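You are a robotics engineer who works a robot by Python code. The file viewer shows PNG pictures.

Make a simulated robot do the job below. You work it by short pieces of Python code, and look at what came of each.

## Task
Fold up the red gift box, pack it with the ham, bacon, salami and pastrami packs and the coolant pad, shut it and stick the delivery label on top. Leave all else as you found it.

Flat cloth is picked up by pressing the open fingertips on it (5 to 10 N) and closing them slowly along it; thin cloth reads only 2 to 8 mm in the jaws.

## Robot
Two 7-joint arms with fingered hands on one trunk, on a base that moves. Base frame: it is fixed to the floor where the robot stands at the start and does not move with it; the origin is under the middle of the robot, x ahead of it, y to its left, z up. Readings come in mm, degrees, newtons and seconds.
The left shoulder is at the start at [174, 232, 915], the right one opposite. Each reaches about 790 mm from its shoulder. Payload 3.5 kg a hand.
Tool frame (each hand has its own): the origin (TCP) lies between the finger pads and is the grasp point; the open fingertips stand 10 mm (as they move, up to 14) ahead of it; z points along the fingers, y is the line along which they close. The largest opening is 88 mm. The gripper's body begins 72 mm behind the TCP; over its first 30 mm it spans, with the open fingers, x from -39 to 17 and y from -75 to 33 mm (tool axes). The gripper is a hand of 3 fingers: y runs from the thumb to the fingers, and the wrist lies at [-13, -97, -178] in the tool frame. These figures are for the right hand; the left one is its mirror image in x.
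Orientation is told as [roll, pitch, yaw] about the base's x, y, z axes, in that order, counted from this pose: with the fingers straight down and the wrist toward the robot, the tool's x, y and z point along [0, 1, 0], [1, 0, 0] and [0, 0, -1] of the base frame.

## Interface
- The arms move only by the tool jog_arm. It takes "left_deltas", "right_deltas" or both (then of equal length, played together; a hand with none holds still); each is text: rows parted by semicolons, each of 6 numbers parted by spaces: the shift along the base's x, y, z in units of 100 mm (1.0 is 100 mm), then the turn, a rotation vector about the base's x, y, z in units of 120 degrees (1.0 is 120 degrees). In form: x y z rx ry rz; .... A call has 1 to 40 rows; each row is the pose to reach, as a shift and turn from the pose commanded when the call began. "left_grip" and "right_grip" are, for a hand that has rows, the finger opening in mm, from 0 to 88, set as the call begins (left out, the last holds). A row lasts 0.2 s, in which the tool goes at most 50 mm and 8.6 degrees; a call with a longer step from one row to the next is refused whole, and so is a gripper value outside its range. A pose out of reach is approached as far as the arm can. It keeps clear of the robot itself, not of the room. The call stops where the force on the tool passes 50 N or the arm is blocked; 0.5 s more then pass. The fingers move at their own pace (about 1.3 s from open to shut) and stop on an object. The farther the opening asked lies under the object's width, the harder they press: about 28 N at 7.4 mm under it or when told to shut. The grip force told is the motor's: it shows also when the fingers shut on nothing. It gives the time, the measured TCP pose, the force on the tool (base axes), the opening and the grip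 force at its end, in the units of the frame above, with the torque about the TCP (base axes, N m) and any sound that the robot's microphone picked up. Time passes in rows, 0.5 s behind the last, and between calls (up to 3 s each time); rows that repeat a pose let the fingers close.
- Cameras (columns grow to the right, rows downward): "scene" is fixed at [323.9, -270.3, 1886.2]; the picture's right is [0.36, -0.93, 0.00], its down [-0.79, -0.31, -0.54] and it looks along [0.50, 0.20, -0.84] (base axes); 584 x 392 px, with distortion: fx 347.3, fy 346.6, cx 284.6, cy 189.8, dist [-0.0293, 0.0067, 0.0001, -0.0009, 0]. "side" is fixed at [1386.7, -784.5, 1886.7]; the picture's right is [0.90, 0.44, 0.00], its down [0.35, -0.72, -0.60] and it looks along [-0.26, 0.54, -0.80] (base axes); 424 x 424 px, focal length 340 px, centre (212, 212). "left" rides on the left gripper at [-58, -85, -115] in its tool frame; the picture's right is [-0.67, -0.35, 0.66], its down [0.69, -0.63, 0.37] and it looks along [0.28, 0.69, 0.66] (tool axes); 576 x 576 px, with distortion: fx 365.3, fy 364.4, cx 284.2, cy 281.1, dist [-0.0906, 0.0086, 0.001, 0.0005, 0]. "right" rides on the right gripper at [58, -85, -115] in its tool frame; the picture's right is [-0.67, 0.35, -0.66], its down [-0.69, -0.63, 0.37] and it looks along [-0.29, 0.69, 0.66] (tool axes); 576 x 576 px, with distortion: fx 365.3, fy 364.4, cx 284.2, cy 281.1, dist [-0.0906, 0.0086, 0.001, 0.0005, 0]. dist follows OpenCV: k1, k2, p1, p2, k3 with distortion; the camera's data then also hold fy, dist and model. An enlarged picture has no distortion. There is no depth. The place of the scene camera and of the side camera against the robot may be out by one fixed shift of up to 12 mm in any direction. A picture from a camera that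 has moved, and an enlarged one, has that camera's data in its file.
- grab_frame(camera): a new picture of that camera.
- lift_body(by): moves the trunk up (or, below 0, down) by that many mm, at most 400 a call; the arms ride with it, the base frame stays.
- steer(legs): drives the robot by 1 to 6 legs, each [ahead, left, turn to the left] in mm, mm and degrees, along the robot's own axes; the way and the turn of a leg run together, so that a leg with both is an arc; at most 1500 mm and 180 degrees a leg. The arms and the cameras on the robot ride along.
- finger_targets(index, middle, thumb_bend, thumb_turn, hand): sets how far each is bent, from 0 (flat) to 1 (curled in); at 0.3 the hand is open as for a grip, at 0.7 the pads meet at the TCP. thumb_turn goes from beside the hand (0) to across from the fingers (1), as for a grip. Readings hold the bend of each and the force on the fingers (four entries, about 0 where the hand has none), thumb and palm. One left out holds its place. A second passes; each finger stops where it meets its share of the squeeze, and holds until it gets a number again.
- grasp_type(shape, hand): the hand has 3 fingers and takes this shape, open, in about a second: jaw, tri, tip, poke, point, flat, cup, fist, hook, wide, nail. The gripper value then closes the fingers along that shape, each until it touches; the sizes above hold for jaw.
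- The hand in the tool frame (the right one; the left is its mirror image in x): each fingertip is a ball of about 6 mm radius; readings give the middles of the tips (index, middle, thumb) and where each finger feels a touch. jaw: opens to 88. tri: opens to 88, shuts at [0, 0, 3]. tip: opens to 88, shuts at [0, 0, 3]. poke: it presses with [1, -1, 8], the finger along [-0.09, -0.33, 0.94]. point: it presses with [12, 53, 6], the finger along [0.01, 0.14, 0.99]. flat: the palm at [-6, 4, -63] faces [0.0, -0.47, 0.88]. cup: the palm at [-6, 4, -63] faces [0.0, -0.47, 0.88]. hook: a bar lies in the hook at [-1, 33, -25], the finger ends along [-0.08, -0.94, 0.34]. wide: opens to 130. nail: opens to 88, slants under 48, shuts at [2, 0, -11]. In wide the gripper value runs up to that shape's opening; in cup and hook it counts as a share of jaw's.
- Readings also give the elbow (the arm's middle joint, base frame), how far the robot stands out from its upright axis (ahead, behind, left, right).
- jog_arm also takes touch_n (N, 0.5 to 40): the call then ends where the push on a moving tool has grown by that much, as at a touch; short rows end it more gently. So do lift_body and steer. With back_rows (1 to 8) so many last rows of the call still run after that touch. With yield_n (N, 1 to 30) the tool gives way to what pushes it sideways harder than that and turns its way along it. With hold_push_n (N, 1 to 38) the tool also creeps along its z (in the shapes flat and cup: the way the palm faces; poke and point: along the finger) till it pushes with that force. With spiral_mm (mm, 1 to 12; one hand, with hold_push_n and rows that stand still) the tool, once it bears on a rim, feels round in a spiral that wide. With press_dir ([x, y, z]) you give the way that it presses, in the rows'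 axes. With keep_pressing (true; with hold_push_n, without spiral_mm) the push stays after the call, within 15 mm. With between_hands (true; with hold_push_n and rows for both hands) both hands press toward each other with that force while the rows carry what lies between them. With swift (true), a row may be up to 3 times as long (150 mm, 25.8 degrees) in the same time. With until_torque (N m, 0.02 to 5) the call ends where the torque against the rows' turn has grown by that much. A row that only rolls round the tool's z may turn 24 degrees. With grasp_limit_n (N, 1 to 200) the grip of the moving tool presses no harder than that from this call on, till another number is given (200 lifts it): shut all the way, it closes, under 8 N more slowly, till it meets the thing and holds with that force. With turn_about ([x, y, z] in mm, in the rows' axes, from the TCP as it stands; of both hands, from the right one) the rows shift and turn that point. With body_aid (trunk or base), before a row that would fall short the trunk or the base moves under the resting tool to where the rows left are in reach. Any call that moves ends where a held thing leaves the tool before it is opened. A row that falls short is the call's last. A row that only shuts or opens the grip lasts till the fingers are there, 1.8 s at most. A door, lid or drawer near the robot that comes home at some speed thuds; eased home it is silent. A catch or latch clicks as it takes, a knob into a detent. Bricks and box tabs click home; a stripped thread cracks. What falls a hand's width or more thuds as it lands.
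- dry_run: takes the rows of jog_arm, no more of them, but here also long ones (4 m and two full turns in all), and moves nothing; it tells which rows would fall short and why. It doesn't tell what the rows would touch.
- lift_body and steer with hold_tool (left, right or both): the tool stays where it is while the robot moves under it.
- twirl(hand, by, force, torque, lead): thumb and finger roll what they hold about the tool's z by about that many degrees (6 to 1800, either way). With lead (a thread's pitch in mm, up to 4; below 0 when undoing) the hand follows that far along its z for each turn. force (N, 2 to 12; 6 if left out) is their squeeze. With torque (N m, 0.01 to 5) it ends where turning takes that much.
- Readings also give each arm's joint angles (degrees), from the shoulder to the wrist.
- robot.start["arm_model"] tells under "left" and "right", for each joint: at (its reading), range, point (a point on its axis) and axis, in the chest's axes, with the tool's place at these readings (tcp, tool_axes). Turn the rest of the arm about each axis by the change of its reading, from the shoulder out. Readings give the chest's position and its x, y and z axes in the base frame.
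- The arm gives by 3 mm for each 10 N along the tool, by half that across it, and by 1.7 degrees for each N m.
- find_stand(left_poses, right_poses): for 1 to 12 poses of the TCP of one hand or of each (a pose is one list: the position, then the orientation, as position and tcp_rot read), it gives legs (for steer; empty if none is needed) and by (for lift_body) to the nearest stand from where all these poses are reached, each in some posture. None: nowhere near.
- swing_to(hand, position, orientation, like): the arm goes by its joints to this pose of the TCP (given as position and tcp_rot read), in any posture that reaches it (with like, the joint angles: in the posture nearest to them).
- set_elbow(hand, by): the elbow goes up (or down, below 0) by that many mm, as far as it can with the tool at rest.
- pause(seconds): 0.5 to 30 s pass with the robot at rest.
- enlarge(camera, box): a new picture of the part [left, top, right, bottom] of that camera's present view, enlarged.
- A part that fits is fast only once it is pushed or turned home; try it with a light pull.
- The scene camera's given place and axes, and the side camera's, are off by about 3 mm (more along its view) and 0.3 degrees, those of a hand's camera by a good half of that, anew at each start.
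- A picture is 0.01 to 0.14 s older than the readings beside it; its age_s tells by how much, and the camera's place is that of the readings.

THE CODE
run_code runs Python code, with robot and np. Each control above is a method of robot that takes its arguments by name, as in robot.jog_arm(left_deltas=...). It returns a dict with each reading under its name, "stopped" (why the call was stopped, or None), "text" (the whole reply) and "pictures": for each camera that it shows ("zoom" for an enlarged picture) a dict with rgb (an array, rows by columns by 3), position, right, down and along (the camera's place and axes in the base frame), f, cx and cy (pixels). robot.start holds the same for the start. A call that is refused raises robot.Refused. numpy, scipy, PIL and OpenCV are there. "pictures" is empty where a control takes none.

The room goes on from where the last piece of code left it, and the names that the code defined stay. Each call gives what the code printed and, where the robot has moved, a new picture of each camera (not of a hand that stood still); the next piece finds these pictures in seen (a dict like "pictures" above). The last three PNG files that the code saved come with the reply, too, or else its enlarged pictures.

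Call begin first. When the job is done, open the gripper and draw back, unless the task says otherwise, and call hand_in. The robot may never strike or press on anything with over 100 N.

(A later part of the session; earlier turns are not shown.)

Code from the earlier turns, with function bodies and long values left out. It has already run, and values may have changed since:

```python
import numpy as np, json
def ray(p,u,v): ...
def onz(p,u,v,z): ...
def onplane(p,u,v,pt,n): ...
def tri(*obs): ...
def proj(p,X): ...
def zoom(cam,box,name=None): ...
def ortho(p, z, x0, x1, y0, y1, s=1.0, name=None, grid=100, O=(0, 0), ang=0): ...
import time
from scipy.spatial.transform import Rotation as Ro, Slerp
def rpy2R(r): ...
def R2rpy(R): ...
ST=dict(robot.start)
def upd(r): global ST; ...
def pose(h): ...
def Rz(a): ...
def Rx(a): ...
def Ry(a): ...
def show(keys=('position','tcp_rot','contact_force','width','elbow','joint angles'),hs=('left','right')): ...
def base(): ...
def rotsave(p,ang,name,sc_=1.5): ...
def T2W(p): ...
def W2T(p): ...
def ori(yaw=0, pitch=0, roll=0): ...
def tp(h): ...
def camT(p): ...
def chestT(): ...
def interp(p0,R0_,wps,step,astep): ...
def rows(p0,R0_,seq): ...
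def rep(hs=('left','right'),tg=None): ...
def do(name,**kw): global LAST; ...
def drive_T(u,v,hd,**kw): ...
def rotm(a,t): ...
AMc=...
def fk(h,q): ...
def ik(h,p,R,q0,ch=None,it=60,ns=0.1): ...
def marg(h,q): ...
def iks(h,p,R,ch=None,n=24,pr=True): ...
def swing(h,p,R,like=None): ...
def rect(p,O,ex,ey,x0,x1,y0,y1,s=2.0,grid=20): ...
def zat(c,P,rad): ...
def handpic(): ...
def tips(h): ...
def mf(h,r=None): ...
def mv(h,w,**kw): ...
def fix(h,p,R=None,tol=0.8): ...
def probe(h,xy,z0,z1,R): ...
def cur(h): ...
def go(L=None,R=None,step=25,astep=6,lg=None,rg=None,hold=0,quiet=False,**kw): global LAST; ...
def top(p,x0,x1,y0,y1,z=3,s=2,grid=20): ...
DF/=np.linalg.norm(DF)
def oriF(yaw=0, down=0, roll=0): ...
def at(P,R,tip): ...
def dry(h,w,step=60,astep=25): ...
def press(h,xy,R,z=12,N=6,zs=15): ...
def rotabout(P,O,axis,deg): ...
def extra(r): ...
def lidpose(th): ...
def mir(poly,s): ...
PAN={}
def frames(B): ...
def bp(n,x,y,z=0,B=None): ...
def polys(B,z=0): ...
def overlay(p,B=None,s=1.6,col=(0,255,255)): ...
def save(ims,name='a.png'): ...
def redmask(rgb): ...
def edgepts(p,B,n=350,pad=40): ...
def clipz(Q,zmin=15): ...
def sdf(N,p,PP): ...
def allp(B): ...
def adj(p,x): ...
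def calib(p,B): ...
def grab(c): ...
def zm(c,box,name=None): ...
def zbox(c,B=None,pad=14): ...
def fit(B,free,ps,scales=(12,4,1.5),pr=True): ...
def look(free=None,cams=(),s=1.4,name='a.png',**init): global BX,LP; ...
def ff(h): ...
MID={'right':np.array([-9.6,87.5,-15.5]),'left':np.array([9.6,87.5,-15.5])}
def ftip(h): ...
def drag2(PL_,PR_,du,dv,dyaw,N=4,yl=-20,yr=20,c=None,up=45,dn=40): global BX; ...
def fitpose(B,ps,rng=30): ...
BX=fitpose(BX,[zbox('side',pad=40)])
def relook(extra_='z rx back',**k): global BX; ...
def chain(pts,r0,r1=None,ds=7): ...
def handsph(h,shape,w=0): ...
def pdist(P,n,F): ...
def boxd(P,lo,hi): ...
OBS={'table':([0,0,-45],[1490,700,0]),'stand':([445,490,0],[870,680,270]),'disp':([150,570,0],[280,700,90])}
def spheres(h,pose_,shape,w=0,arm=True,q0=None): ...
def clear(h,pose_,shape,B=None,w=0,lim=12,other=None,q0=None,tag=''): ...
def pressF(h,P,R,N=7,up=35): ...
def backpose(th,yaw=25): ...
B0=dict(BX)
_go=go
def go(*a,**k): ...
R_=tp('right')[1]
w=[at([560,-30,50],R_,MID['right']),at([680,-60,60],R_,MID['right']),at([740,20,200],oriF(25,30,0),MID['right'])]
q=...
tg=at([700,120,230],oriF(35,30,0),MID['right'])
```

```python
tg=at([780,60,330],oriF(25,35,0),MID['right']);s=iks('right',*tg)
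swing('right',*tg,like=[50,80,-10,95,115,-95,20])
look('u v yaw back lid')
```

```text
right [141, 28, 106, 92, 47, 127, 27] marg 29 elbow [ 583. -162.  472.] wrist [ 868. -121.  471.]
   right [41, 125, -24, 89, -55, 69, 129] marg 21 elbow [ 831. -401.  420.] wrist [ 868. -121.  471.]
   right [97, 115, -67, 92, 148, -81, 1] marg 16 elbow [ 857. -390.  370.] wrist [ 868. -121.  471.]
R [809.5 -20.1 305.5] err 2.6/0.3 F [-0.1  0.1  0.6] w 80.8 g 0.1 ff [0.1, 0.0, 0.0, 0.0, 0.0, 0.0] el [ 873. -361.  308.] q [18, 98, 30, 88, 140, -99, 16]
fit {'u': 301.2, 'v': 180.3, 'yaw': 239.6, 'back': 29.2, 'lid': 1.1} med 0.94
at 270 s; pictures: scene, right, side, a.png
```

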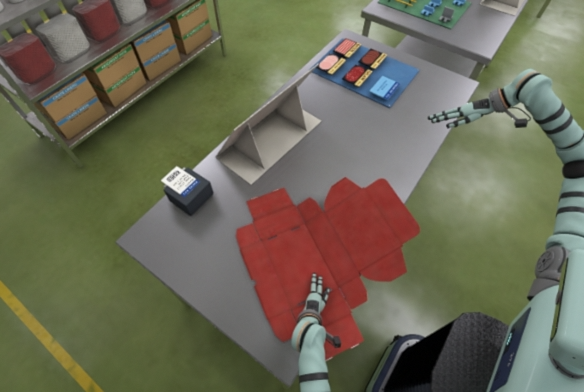

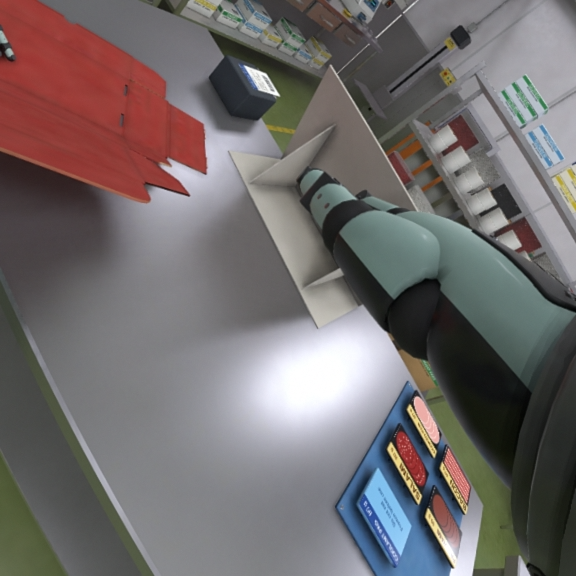

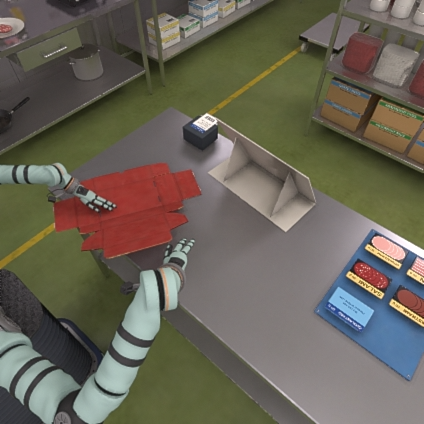

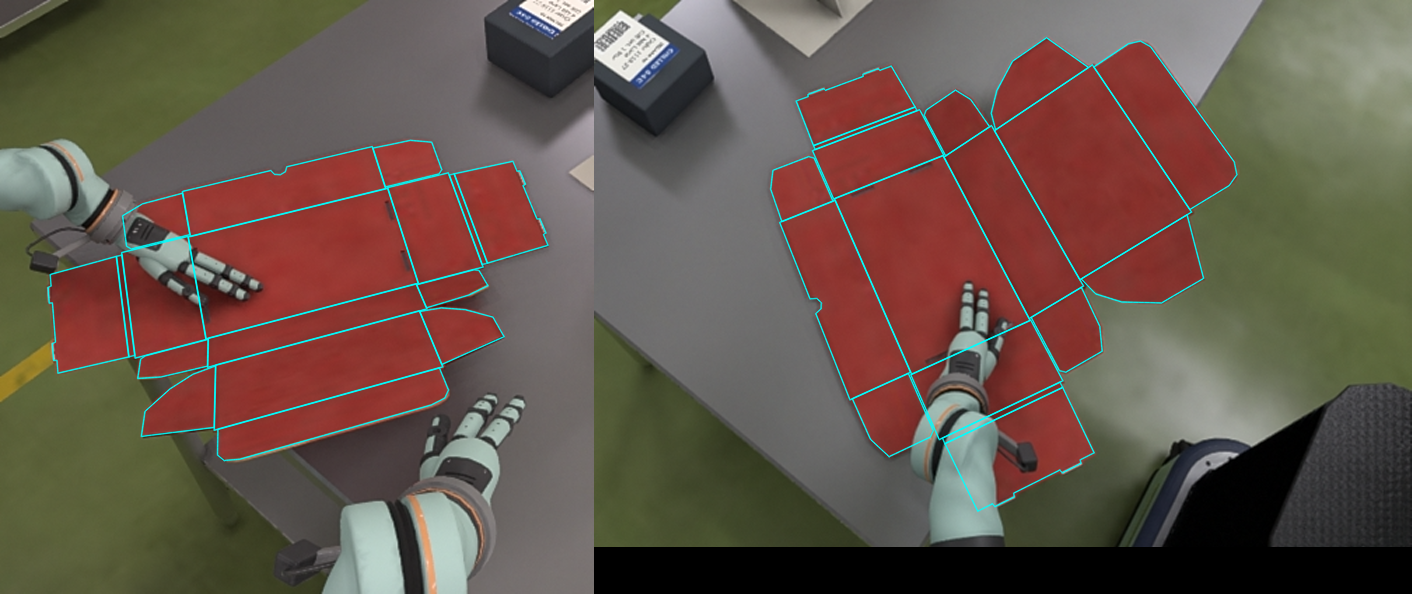

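```python
def backpose(th,yaw=52,Y=195,X=55):
    dn=np.interp(th,[25,45,70,120],[10,14,24,32])
    return at(bp('lid',X,Y,-8,dict(BX,back=th,lid=0)),oriF(yaw,dn,0),MID['right'])
p0=backpose(24);d=p0[1]@DF
w=[at([740,20,150],oriF(50,20),MID['right']),(p0[0]-d*200-[0,0,15],p0[1]),(p0[0]-d*100-[0,0,10],p0[1]),p0]
q=None
for x in interp(*cur('right'),w,70,20): q=clear('right',x,'flat',q0=q,lim=15);print(q.round())
oth=spheres('left',tp('left'),'flat')[0]
for th in(30,45,60,90,120,135):
    q=clear('right',backpose(th),'flat',dict(BX,back=th),other=oth,q0=q,tag=th);print(q.round())
dry('right',w+[backpose(t) for t in(45,70,100,130)],100)
```

```text
r ik 0 m29 
[  17.   81.   33.   94.  135. -100.    8.]
 r ik 0 m30 
[  14.   68.   35.   96.  134. -101.   -4.]
 r ik 0 m28 
[  13.   58.   34.   93.  136. -104.  -18.]
 r ik 0 m33 
[  5.  47.  36. 107. 131. -99. -19.]
 r ik 0 m25 
[ -1.  37.  35. 118. 126. -95. -21.]
 r ik 0 m17 
[ -7.  25.  31. 126. 120. -92. -27.]
 r ik 0 m17 
[ -2.  23.  24. 126. 111. -88. -24.]
 r ik 0 m18 
[  3.  20.  17. 125. 101. -86. -22.]
 r ik 0 m21 
[  9.  17.  11. 122.  92. -83. -20.]
 r ik 0 m25 middle-lid 11
[ 15.  14.   6. 118.  84. -80. -19.]
30 r ik 0 m24 index-lid 6; middle-lid 1
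[ 16.  16.   4. 120.  83. -81. -14.]
45 r ik 0 m22 index-lid 7; middle-lid 1
[ 22.  20.   1. 122.  81. -85.  -3.]
60 r ik 0 m21 index-lid 7; middle-lid 1
[ 31.  25.  -4. 122.  81. -92.  12.]
90 r ik 0 m28 index-lid 7; middle-lid 1
[  46.   26.  -13.  115.   81. -100.   27.]
120 r ik 0 m40 index-lid 7; middle-lid 1
[  56.   22.  -20.  104.   77. -100.   30.]
135 r ik 0 m41 index-lid 6; middle-lid 1
[ 57.  19. -23.  98.  72. -95.  27.]
dry right 12 every row is in reach
at 270 s; pictures: scene, side
```

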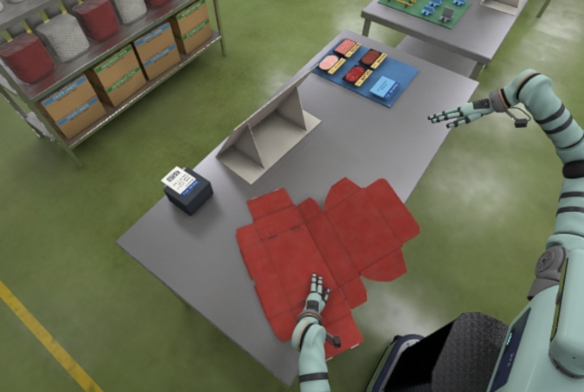

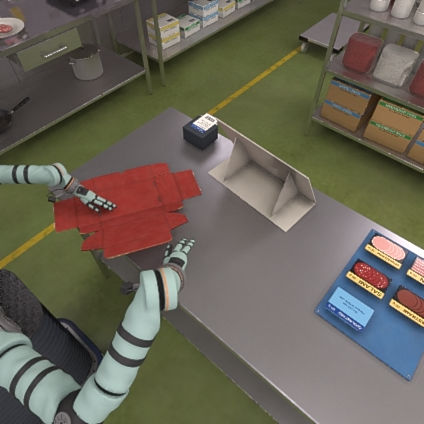

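```python
go(R=w,step=30)
for a,b in((25,60),(60,90),(90,115)):
    go(R=[backpose(t) for t in np.arange(a+5,b+1,5)],step=14,astep=5,hold=1,quiet=True);print(b,ff('right'),mf('right'),ff('left'))
for i in range(3):
    do('pause',seconds=2);print(ff('right'),mf('right'))
look('u v yaw back lid',back=108,lid=8);rep()
```

```text
R [482.2 -12.4 -19.5] err 2.5/0.4 F [ 0.2 -0.6  0. ] w 80.8 g 0.0 ff [0.0, 0.0, 0.0, 0.0, 0.1, 0.0] el [ 639. -368.  -40.] q [14, 12, 7, 119, 85, -82, -19]
60 [0.0, 2.2, 0.0, 0.0, 0.0, 0.0] [ 1.05 -1.28 -1.5 ] [0.0, 8.9, 0.0, 0.0, 0.0, 0.0]
90 [0.0, 1.7, 0.0, 0.0, 0.0, 0.0] [ 1.36 -0.89 -0.6 ] [0.0, 8.9, 0.0, 0.0, 0.1, 0.0]
115 [0.0, 1.4, 0.0, 0.1, 0.1, 0.1] [ 0.95 -1.3  -0.6 ] [0.1, 8.8, 0.0, 0.1, 0.0, 0.0]
[0.0, 1.1, 0.1, 0.1, 0.1, 0.1] [ 1.25 -0.76  0.17]
[0.1, 1.1, 0.0, 0.1, 0.1, 0.0] [ 0.92 -0.45  0.64]
[0.1, 0.9, 0.1, 0.0, 0.1, 0.0] [ 0.74 -0.26  0.44]
fit {'u': 301.0, 'v': 180.1, 'yaw': 239.5, 'back': 110.4, 'lid': 9.3} med 0.83
L [227.7  73.2 -25.2]  F [0.5 0.3 9.2] w 0.0 g 0.0 ff [0.0, 9.0, 0.0, 0.1, 0.0, 0.0] el [ -88. -187.  150.] q [60, 53, -51, 96, 95, -52, -4]
R [364.7  55.8  79.2]  F [0.3 0.6 0.5] w 80.8 g 0.0 ff [0.1, 0.9, 0.1, 0.0, 0.1, 0.0] el [ 617. -179.   54.] q [53, 17, -14, 107, 77, -107, 30]
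at 286 s; pictures: scene, right, side, a.png
```

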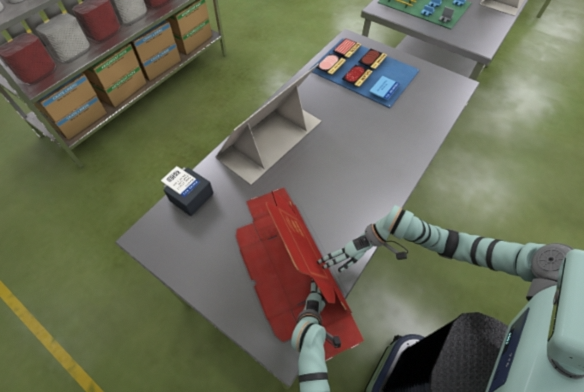

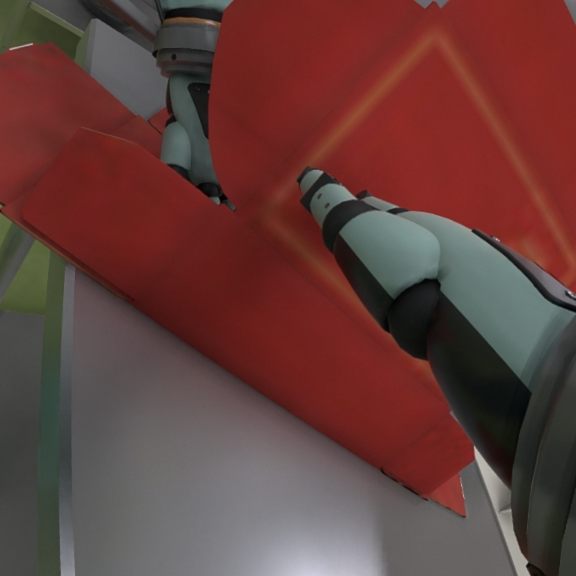

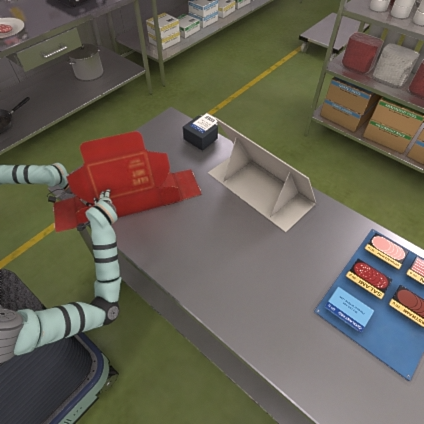

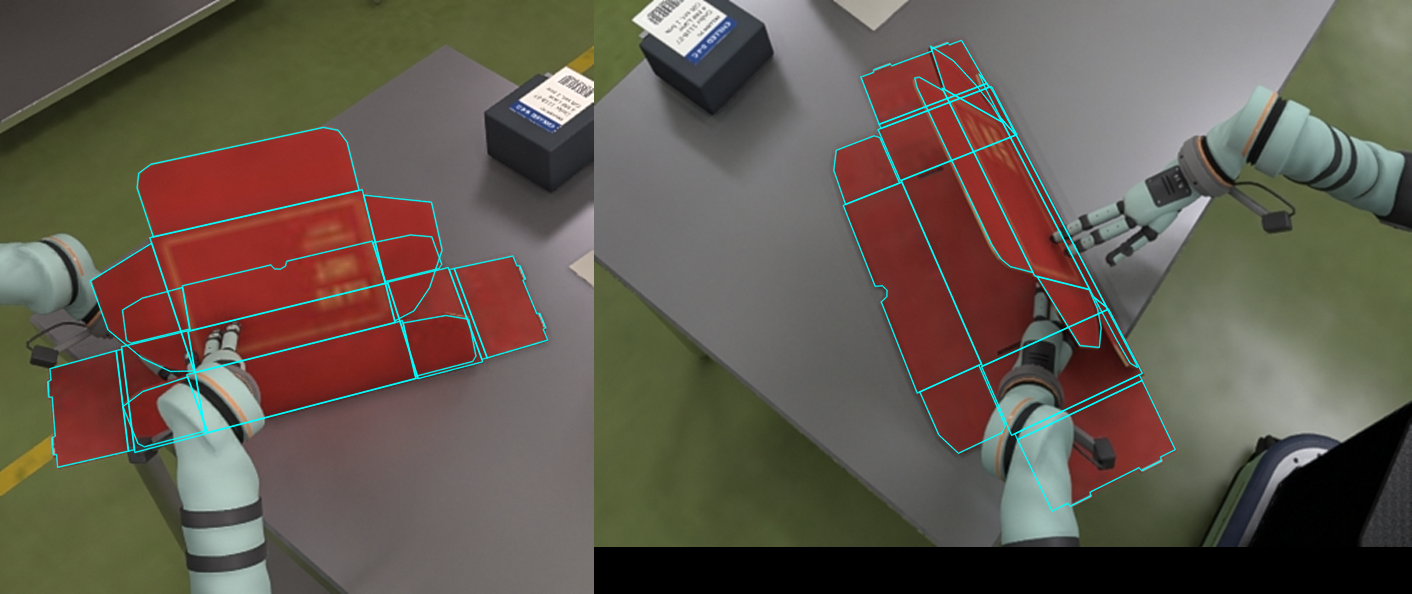

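```python
for th in(105,98,92,86,80,72,65):
    go(R=backpose(th),step=14,astep=5,hold=1,quiet=True);print(th,ff('right'))
    if max(ff('right'))<0.15 and th<90:break
go(R=backpose(th-12),step=14,quiet=True)
look('u v yaw back lid tuck',back=85,lid=3)
do('pause',seconds=10);look('back lid tuck')
```

```text
105 [0.0, 0.5, 0.0, 0.1, 0.1, 0.0]
98 [0.1, 0.3, 0.0, 0.1, 0.0, 0.1]
92 [0.0, 0.1, 0.0, 0.0, 0.0, 0.1]
86 [0.0, 0.2, 0.1, 0.1, 0.0, 0.0]
80 [0.0, 0.0, 0.1, 0.0, 0.1, 0.1]
fit {'u': 301.3, 'v': 180.4, 'yaw': 239.5, 'back': 85.2, 'lid': 3.8, 'tuck': -4.9} med 1.13
fit {'back': 85.1, 'lid': 3.9, 'tuck': -4.8} med 1.10
at 301 s; pictures: scene, right, side, a.png
```

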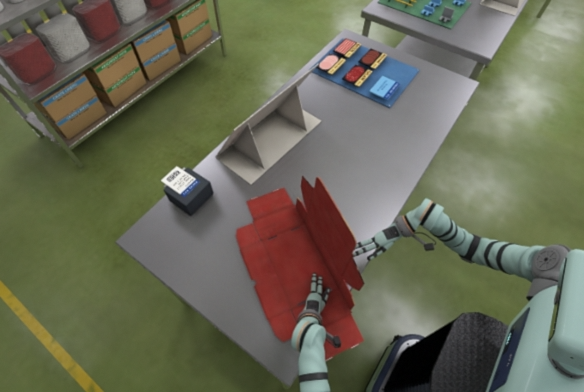

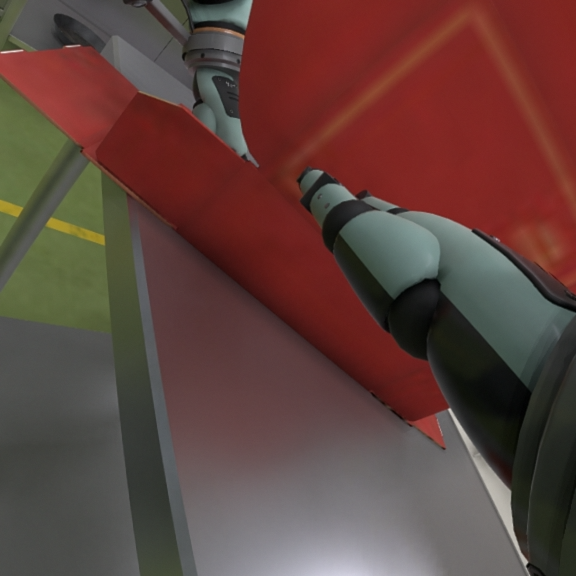

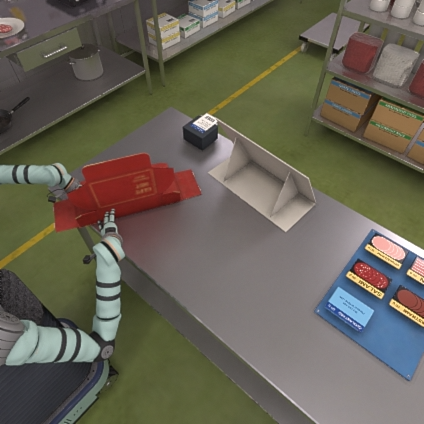

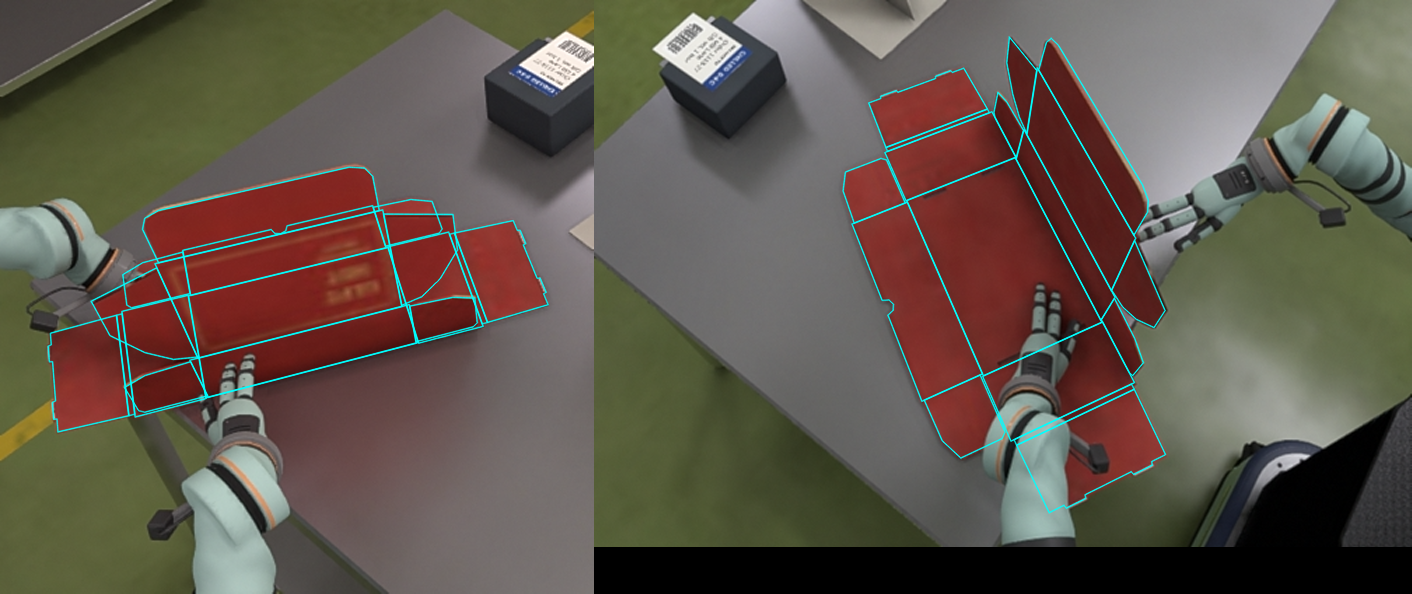

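```python
go(R=[backpose(t,Y=168) for t in np.arange(75,119,4)],step=14,astep=5,hold=1,quiet=True);print(ff('right'))
do('pause',seconds=5);look('u v yaw back lid',back=114,lid=8)
go(R=[backpose(t,Y=168) for t in np.arange(115,68,-4)],step=14,astep=5,hold=1,quiet=True)
look('u v yaw back lid',back=89,lid=2)
```

```text
[0.1, 1.1, 0.0, 0.0, 0.1, 0.0]
fit {'u': 301.0, 'v': 180.1, 'yaw': 239.5, 'back': 106.7, 'lid': 14.9} med 0.77
fit {'u': 301.3, 'v': 180.4, 'yaw': 239.5, 'back': 87.3, 'lid': 4.3} med 1.09
at 312 s; pictures: scene, right, side, a.png
```

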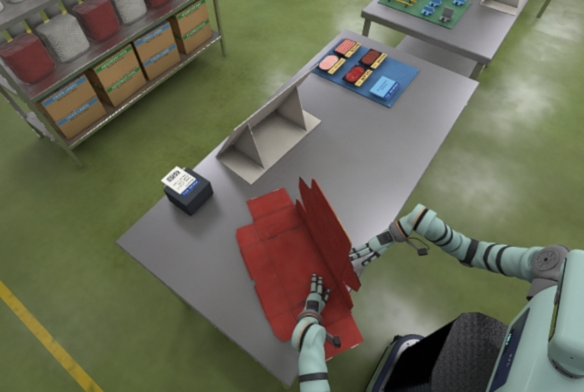

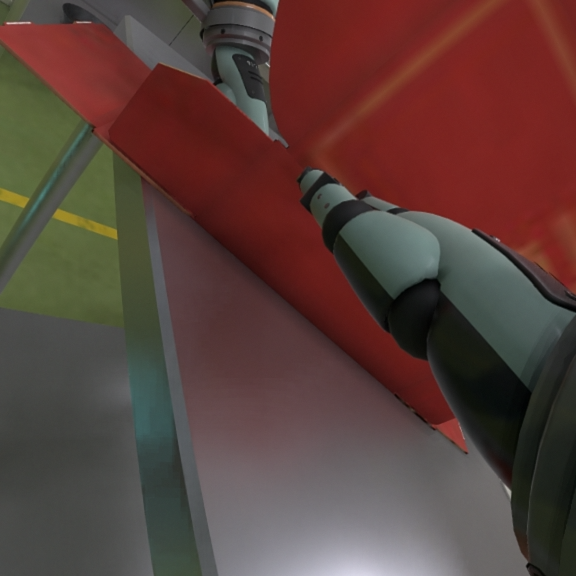

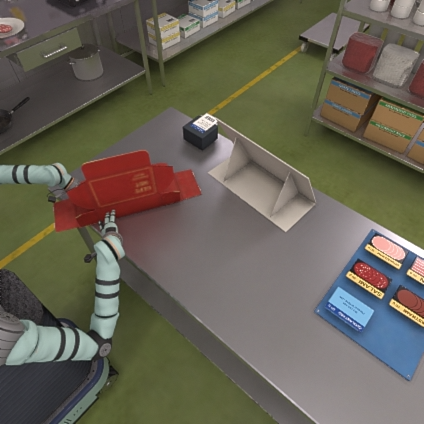

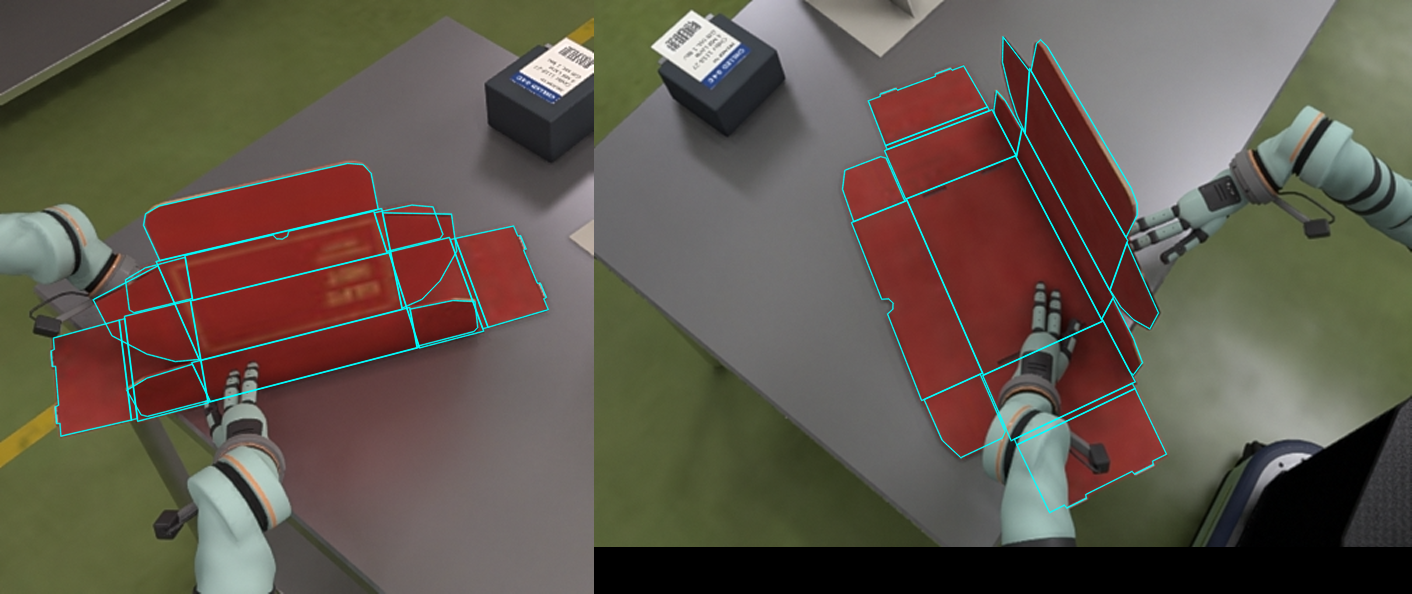

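```python
def chk(h,w,shape='flat',B=None,lim=12,step=50,astep=20,wd=0,other=None,start=None):
    if isinstance(w,tuple): w=[w]
    q=None;worst={};mm=999;ee=0;Fr=frames(B or BX);q6=[]
    for i,x in enumerate(interp(*(start or cur(h)),w,step,astep)):
        D,q,e=spheres(h,x,shape,wd,q0=q);mm=min(mm,marg(h,q).min());ee=max(ee,e);q6.append(q[5])
        for k,S in D.items():
            ds={n:(pdist(S[:,:3],n,Fr)-S[:,3]).min() for n in PAN};ds.update({n:(boxd(S[:,:3],*o)-S[:,3]).min() for n,o in OBS.items()})
            if other is not None:
                O=np.vstack(list(other.values()));ds['other']=(np.linalg.norm(S[:,None,:3]-O[None,:,:3],axis=2)-S[:,None,3]-O[None,:,3]).min()
            for n,d in ds.items():
                if d<lim and d<worst.get((k,n),(99,))[0]: worst[(k,n)]=(d,i)
    print('chk',h,'n',i+1,'ik %.0f marg %d q6 %d..%d'%(ee,mm,min(q6),max(q6)),'; '.join('%s-%s %d@%d'%(k,n,round(d),i) for (k,n),(d,i) in sorted(worst.items(),key=lambda x:x[1])[:7]))
    return min([d for d,i in worst.values()]+[lim])
def A_(h,P,yaw,dn,roll=0): return at(P,oriF(yaw,dn,roll),MID[h])
Zv=np.array([0,0,1.])
PRp=bp('outR',165,-25,-1.5);PLp=bp('front',-105,-130,-1.5);print(PRp,PLp)
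wl=[A_('left',ftip('left')+[-10,0,50],-55,35),A_('left',PLp+Zv*45,-30,40)]
wr=[A_('right',[470,0,110],45,25),A_('right',[370,-70,110],25,35),A_('right',[215,-50,90],10,40),A_('right',PRp+Zv*45,10,42)]
chk('left',wl);chk('right',wr,other=spheres('left',wl[-1],'flat')[0],lim=25)
```

```text
[196.0154411  50.9196476   0.       ] [242.57973725 336.85104903   0.        ]
chk left n 6 ik 0 marg 35 q6 -62..-54 
chk right n 14 ik 87 marg 0 q6 -146..-99
at 312 s; pictures: none, as the robot has not moved
```

```python
go(L=[A_('left',ftip('left')+[-10,0,50],-55,35),A_('left',[200,180,110],-40,40)],R=[A_('right',[480,20,110],45,28),A_('right',[620,40,130],35,35)],quiet=True)
drive_T(190,-450,90);rep()
wl=[A_('left',PLp+Zv*45,-30,40)]
wr=[A_('right',[400,-70,110],35,35),A_('right',[225,-50,90],22,40),A_('right',PRp+Zv*45,22,42),A_('right',PRp+Zv*8,22,42)]
chk('left',wl);chk('right',wr,other=spheres('left',wl[-1],'flat')[0],lim=25)
look('u v yaw')
```

```text
base T [ 192. -446.] 90.3
L [  4.5 144.8  87.8]  F [-0.7 -0.2  0. ] w 0.0 g 0.1 ff [0.1, 0.0, 0.1, 0.1, 0.1, 0.0] el [-257. -141.  241.] q [75, 65, -52, 98, 100, -70, 28]
R [514.4   5.3 105.5]  F [0.1 0.5 0. ] w 80.8 g 0.0 ff [0.1, 0.1, 0.0, 0.0, 0.1, 0.0] el [ 667. -284.   83.] q [22, 52, 22, 125, 110, -111, 31]
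chk left n 5 ik 0 marg 41 q6 -70..-61 
chk right n 12 ik 207 marg 0 q6 -140..-88 middle-outR -1@11; index-outR 1@11; middle-table 2@11; index-table 4@11; index-strR 10@11; index-inR 16@11; thumb-inR 24@11
fit {'u': 298.2, 'v': 178.9, 'yaw': 239.2} med 1.13
at 317 s; pictures: scene, right, left, side, a.png
```

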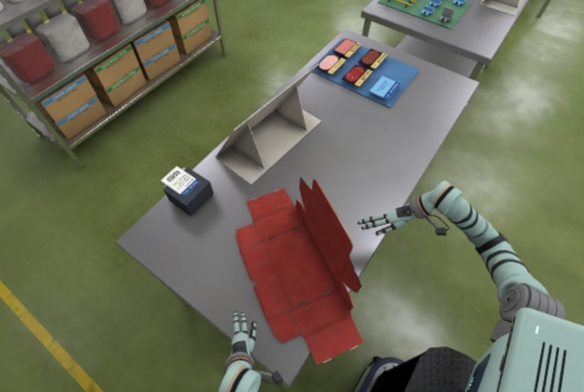

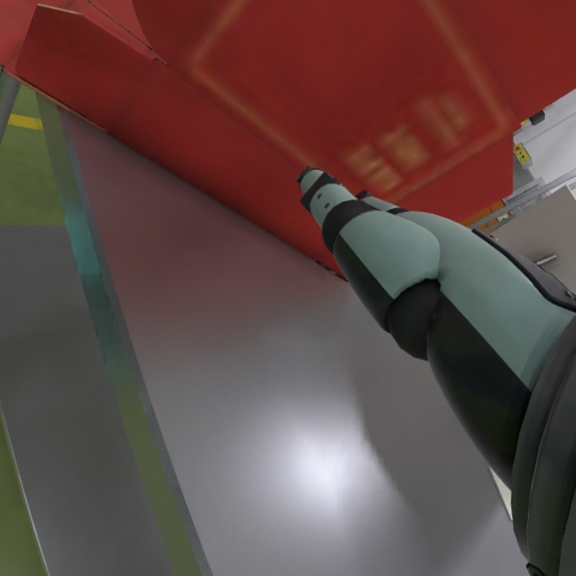

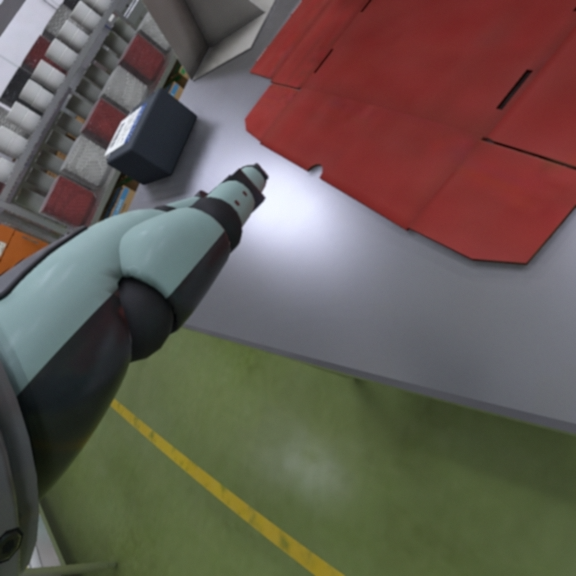

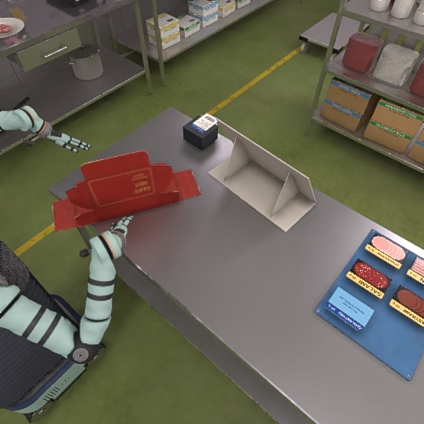

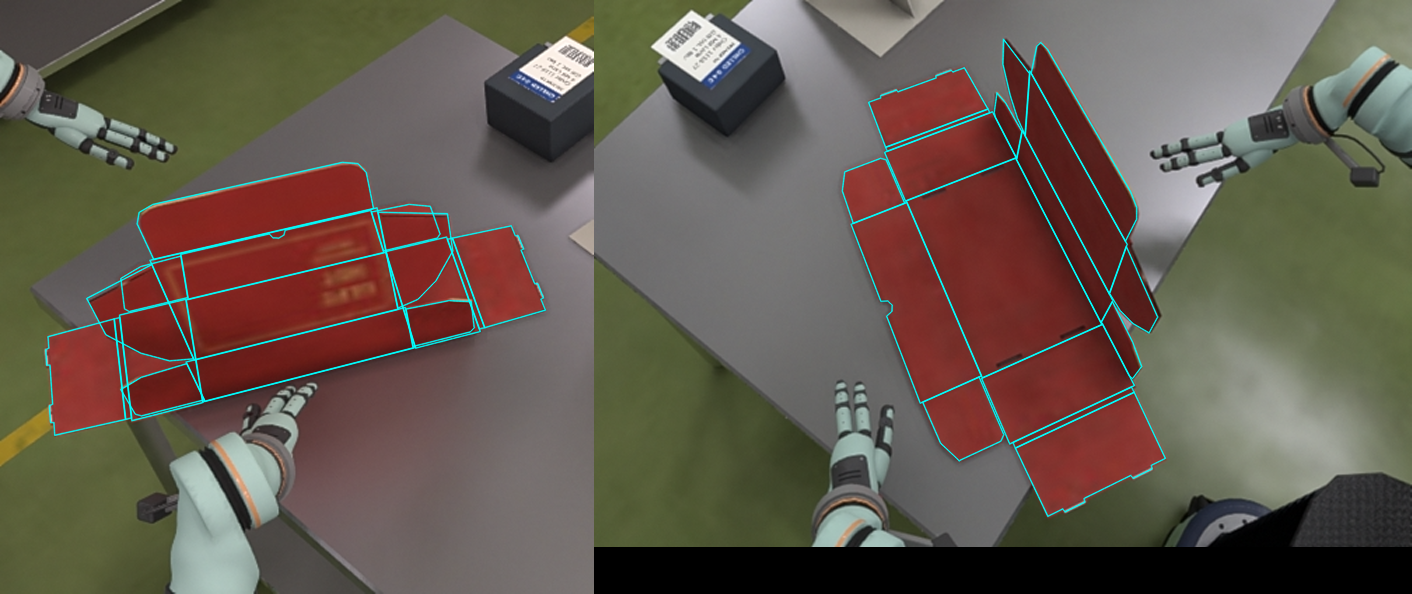

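```python
def chest_for(u,v,tr,hd=90):
    x=np.interp(tr,[25,163,275,455],[114,43,0,-10]);z=np.interp(tr,[25,163,275,455],[916,1083,1200,1380])-820.3;pt=np.interp(tr,[25,163,275,455],[27.8,13,5.2,3])
    return np.array([u,v,z])+Rz(hd)@[x,0,0],Rz(hd)@Ry(pt)
def evalstand(u,v,tr,sets,hd=90):
    ch=chest_for(u,v,tr,hd);res=[]
    for h,ps in sets:
        q=np.array([65,55,-40,100,90,-80,30.]);mm=999;q6=99
        for p,R in ps:
            q,e,pts=ik(h,p,R,q,ch,it=30,ns=0.1);m=marg(h,q);m[3]=min(m[3],q[3]-15);mm=min(mm,m.min()-e);q6=min(q6,-q[5])
        res.append((int(mm),int(q6)))
    return res
def stands(sets,us,vs,trs,hd=90,top=6):
    o=[((u,v,tr),evalstand(u,v,tr,sets,hd)) for u in us for v in vs for tr in trs]
    o.sort(key=lambda x:-min(min(a,b-15) for a,b in x[1]))
    for x in o[:top]:print(x)
Bn=dict(BX,u=270,v=150,yaw=300)
sets=[('left',[A_('left',bp('front',-90,-130),-30,40),A_('left',bp('front',-90,-130,B=Bn),-20,40)]),('right',[A_('right',[400,-70,90],35,35),A_('right',[225,-50,90],22,40),A_('right',PRp,22,42),A_('right',bp('outR',165,-25,B=Bn),45,42)])]
stands(sets,[150,250],[-450,-520],[163,250,330])
```

```text
((150, -450, 163), [(28, 62), (-155, 2)])
((250, -450, 163), [(27, 66), (-320, 20)])
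((250, -520, 163), [(-1339, 50), (-72, 63)])
((150, -520, 163), [(-1340, 46), (-35, 10)])
((250, -450, 250), [(-1386, 40), (-64, 61)])
((250, -520, 250), [(-1456, 39), (5, 56)])
at 317 s; pictures: none, as the robot has not moved
```

```python
QN=np.array([65,50,-40,95,90,-80,30.])
def ik(h,p,R,q0,ch=None,it=40,ns=0.1):
    c,C=ch or chestT();pt=C.T@(np.array(p,float)-c);Rt=C.T@R;rg=AMc[h]['rg'];q=np.array(q0,float);mid=rg.mean(1);half=(rg[:,1]-rg[:,0])/2
    for k in range(it):
        x,Rx_,pts,axs=fk(h,q);e=np.r_[(pt-x)/300,Ro.from_matrix(Rt@Rx_.T).as_rotvec()];ne=np.linalg.norm(e)
        if ne>0.3:e*=0.3/ne
        J=np.vstack([np.cross(axs,x-pts).T/300,axs.T]);s=(q-mid)/half;W=np.ones(7)
        g=-s**5*ns*(1 if k<it-6 else 0)
        for _ in range(2):
            Jw=J*W;Jp=Jw.T@np.linalg.inv(Jw@Jw.T+(1e-3+0.1*min(ne,0.3))*np.eye(6));dq=W*(Jp@e+(np.eye(7)-Jp@Jw)@(g*W))
            hit=(np.abs(s)>0.995)&(dq*s>0)
            if not hit.any():break
            W[hit]=0
        m=np.abs(dq).max()
        if m>0.25:dq*=0.25/m
        q=np.clip(q+np.degrees(dq),rg[:,0],rg[:,1])
    x,Rx_,pts,axs=fk(h,q)
    return q,np.linalg.norm(pt-x)+3*np.degrees(Ro.from_matrix(Rt@Rx_.T).magnitude()),c+pts@C.T
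Bn=dict(BX,u=270,v=150,yaw=300)
sets=[('left',[A_('left',bp('front',-50,-135),-25,35),A_('left',bp('front',-50,-135,B=Bn),-20,40)]),('right',[A_('right',[400,-60,70],45,35),A_('right',[225,-40,70],35,40),A_('right',PRp,30,42),A_('right',bp('outR',165,-25,B=Bn),45,42)])]
t0=time.time();stands(sets,[150,250,330],[-450,-520],[163,250,330]);print(time.time()-t0)
```

```text
((250, -450, 250), [(37, 46), (3, 50)])
((150, -450, 250), [(18, 41), (1, 18)])
((250, -520, 163), [(35, 57), (1, 56)])
((330, -450, 250), [(36, 46), (1, 70)])
((330, -520, 163), [(35, 57), (0, 82)])
((330, -450, 330), [(-4, 27), (15, 57)])
1.326667070388794
at 317 s; pictures: none, as the robot has not moved
```

```python
DP=np.array([0,0.40,0.915]);DP/=np.linalg.norm(DP)
IDX={'right':np.array([12,55.6,-1.7]),'left':np.array([-12,55.6,-1.7])}
def oriP(yaw=0,down=0,roll=0): return Rz(yaw)@Rx(-down)@Ry(roll)@ori(0,np.degrees(np.arcsin(DP[2])),0)
def P_(h,P,yaw,dn,roll=0): return at(P,oriP(yaw,dn,roll),IDX[h])
def ptip(h):
    p,R=cur(h);return p+R@IDX[h]
def Bt(t): return dict(B0,u=B0['u']+t*(Bn['u']-B0['u']),v=B0['v']+t*(Bn['v']-B0['v']),yaw=B0['yaw']+t*(Bn['yaw']-B0['yaw']))
B0=dict(BX);Bn=dict(BX,u=270,v=150,yaw=300)
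lp=lambda t,g=0:P_('left',bp('back',105,79+24,9+g,Bt(t)),-65+25*t,50)
rp=lambda t,g=0:P_('right',bp('back',-70,79+24,-9-g,Bt(t)),35+45*t,50)
sets=[('left',[lp(t) for t in(0,.5,1)]),('right',[rp(t) for t in(0,.5,1)])]
stands(sets,[200,280,360],[-380,-430],[120,163,230])
for t in(0,.5,1): clear('left',lp(t),'point',Bt(t));clear('right',rp(t),'point',Bt(t))
```

```text
((200, -430, 120), [(23, 72), (31, 53)])
((200, -380, 163), [(21, 68), (30, 46)])
((280, -430, 120), [(16, 67), (29, 62)])
((200, -380, 120), [(14, 77), (22, 49)])
((280, -380, 163), [(14, 63), (26, 51)])
((280, -380, 230), [(27, 52), (12, 46)])
 l ik 0 m37 index-back 1; index-beR 8
 r ik 0 m47 index-back 1
 l ik 0 m39 index-back 1; index-beR 10
 r ik 0 m49 index-back 1
 l ik 0 m41 index-back 1; index-beR 10
 r ik 23 m4 index-back 1; arm-wR -2
at 317 s; pictures: none, as the robot has not moved
```

```python
drive_T(215,-400,90)
do('grasp_type',shape='point',hand='left');do('grasp_type',shape='point',hand='right')
wl=[P_('left',[170,100,90],-55,45),lp(0,35),lp(0,6)];wr=[rp(0,70),rp(0,6)]
a=chk('left',wl,'point');b=chk('right',wr,'point')
if min(a,b)>3:
    go(L=wl,R=wr,step=25);print(ST['left_fingertips'],ST['right_fingertips'])
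    n=16;go(L=[lp(i/n,1) for i in range(n+1)],R=[rp(i/n,1) for i in range(n+1)],step=50,astep=8,hold=1)
    BX=Bt(1);relook('back')
```

```text
base T [ 216. -401.] 90.2
chk left n 7 ik 0 marg 18 q6 -60..-43 index-back 7@6
chk right n 5 ik 0 marg 22 q6 -106..-90 index-back 7@4
L [248.   43.1  10.3] err 1.7/0.3 F [-0.8  0.4  0.1] w 0.0 g 0.3 ff [0.0, 0.0, 0.0, 0.0, 0.0, 0.1] el [-162.  -84.  120.] q [61, 43, -56, 120, 62, -57, 36]
R [455.6 155.5   7. ] err 1.7/0.2 F [ 0.1 -0.3  0.4] w 0.0 g 0.1 ff [0.1, 0.0, 0.1, 0.0, 0.1, 0.1] el [ 553. -198.   -7.] q [30, 21, 13, 110, 75, -96, 5]
[[-12.0, 54.0, 0.1], [8.4, -6.3, -47.7], [-14.4, 25.9, -23.3]] [[11.9, 52.6, -0.3], [-7.9, -6.1, -49.3], [14.9, 25.8, -21.7]]
L [339.8  59.7   6.3] err 2.9/0.2 F [ 0.  -0.2  0. ] w 80.6 g 0.0 ff [0.3, 0.1, 0.0, 0.1, 0.0, 0.1] el [-34. -79.  65.] q [60, 16, -57, 110, 39, -87, 72]
R [367.2 257.8   7.4] err 0.6/0.1 F [ 0.2 -0.3 -0.5] w 0.0 g 0.1 ff [0.2, 0.0, 0.1, 0.0, 0.1, 0.0] el [503. -42. 122.] q [67, 22, 5, 46, 102, -108, -40]
fit {'u': 266.7, 'v': 148.6, 'yaw': 297.4, 'back': 82.0} med 1.33
at 328 s; pictures: scene, right, left, side, a.png
```

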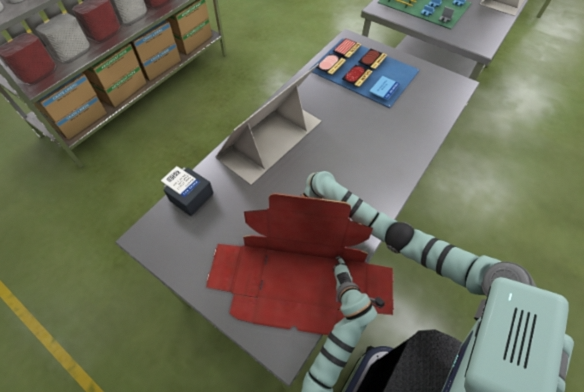

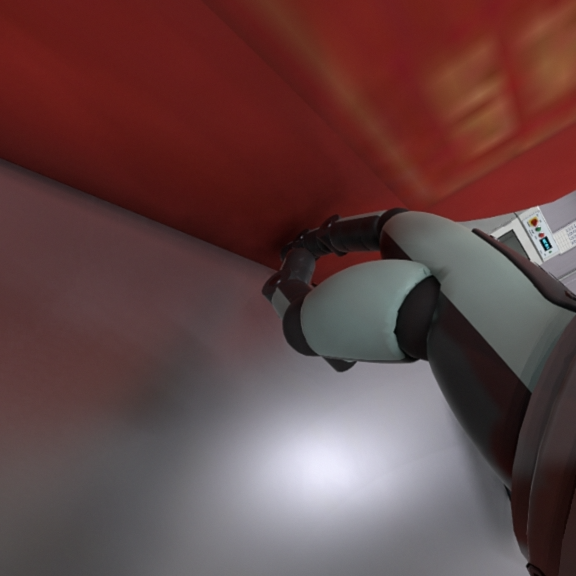

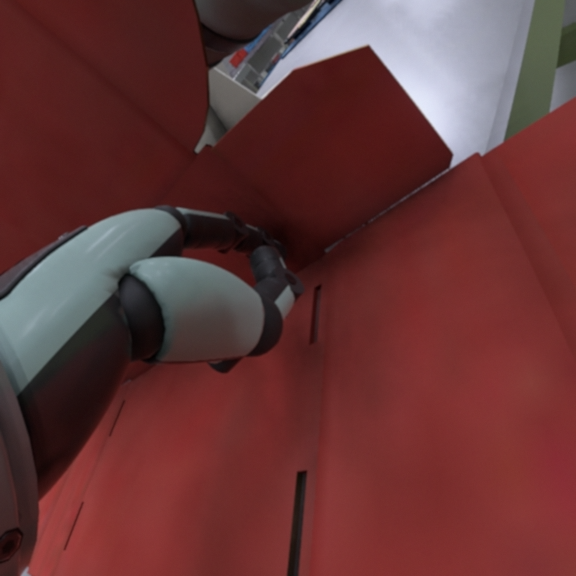

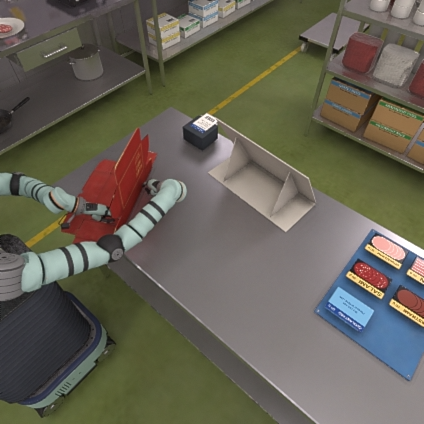

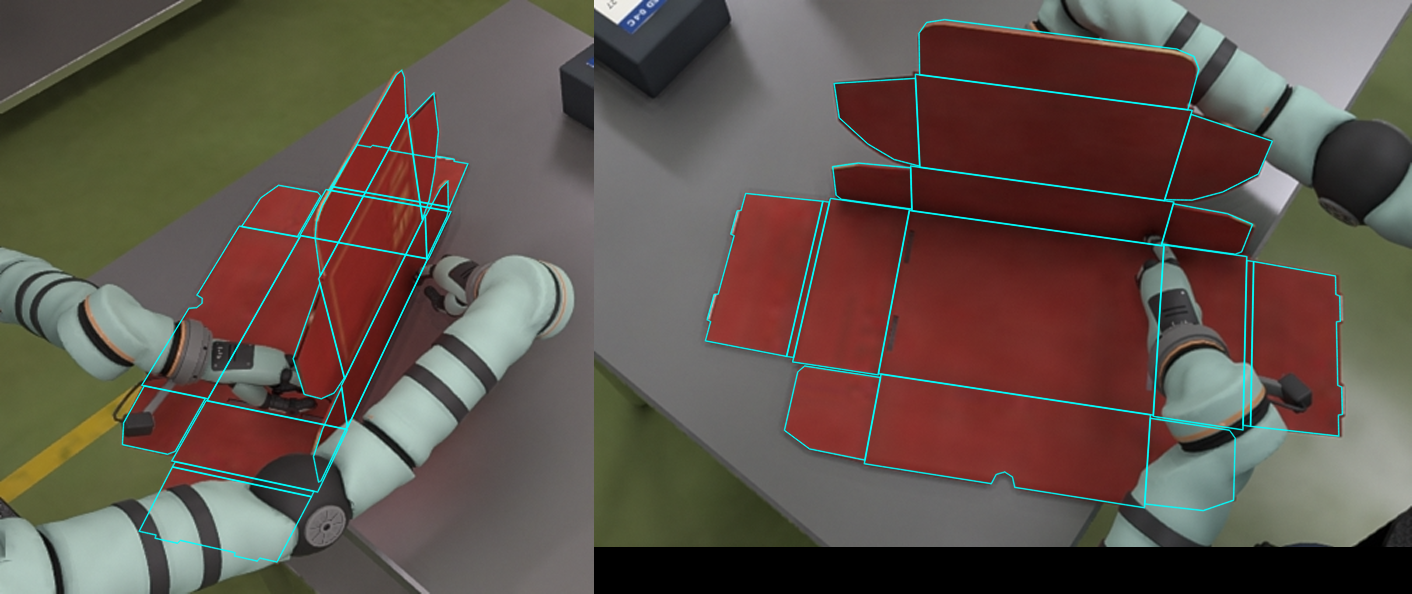

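```python
go(L=[lp(1,30),P_('left',[250,60,110],-45,50)],R=[rp(1,40),P_('right',[520,200,90],60,45),P_('right',[620,80,120],45,40)],quiet=True)
drive_T(300,-530,90)
do('grasp_type',shape='flat',hand='left')
look('u v yaw back lid');rep()
def flappose(h,n,th,yaw,dn,r=56,Y=0,shape='point',B=None):
    s=1 if n=='R' else -1;Bq=dict(B or BX);Bq['str'+n]=th/2;Bq['in'+n]=th/2
    P=bp('in'+n,s*(207+r),Y,-8,Bq);return (P_ if shape=='point' else A_)(h,P,yaw,dn),Bq
HL=A_('left',bp('outR',160,25,5.5),-60,40);oth=spheres('left',HL,'flat')[0];q=None
fr=lambda th:flappose('right','R',th,70,np.interp(th,[0,45,90],[-10,5,20]))
for th in(-15,0,20,45,70,90,100):
    x,Bq=fr(th);q=clear('right',x,'point',Bq if th>0 else BX,other=oth,q0=q,tag=th);print(q.round())
clear('left',HL,'flat',Bq)
```

```text
base T [ 297. -538.] 90.2
fit {'u': 267.0, 'v': 149.0, 'yaw': 297.5, 'back': 82.8, 'lid': 3.3} med 0.96
L [288.9 -99.3  92. ]  F [ 0.3  0.3 -0.5] w 80.6 g 0.0 ff [0.0, 0.0, 0.1, 0.0, 0.0, 0.1] el [ -82. -216.  116.] q [58, 42, -41, 136, 66, -92, 68]
R [746.9 -79.5  94.6]  F [0.3 0.1 0.3] w 0.0 g 0.0 ff [0.0, 0.0, 0.1, 0.0, 0.0, 0.0] el [ 762. -398.   53.] q [17, 44, 44, 99, 130, -112, -11]
-15 r ik 0 m15 
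[  22.   -8.   29.   74.  140. -115.  -63.]
0 r ik 0 m16 index-inR -1
[  20.   -7.   26.   79.  141. -112.  -62.]
20 r ik 0 m18 index-inR 0
[  17.   -4.   22.   90.  134. -104.  -57.]
45 r ik 0 m23 index-inR 0
[ 17.   0.  18.  99. 125. -97. -49.]
70 r ik 0 m28 index-inR 0
[ 20.   6.  14. 104. 116. -93. -40.]
90 r ik 0 m33 index-inR 0
[ 24.  10.  10. 105. 110. -91. -33.]
100 r ik 0 m33 index-inR 0
[ 26.  11.   9. 104. 110. -89. -34.]
 l ik 0 m39 palm-inR -2; index-outR 0; index-table 3; middle-outR -2; middle-table 1; thumb-inR -13
at 336 s; pictures: scene, right, left, side, a.png
```

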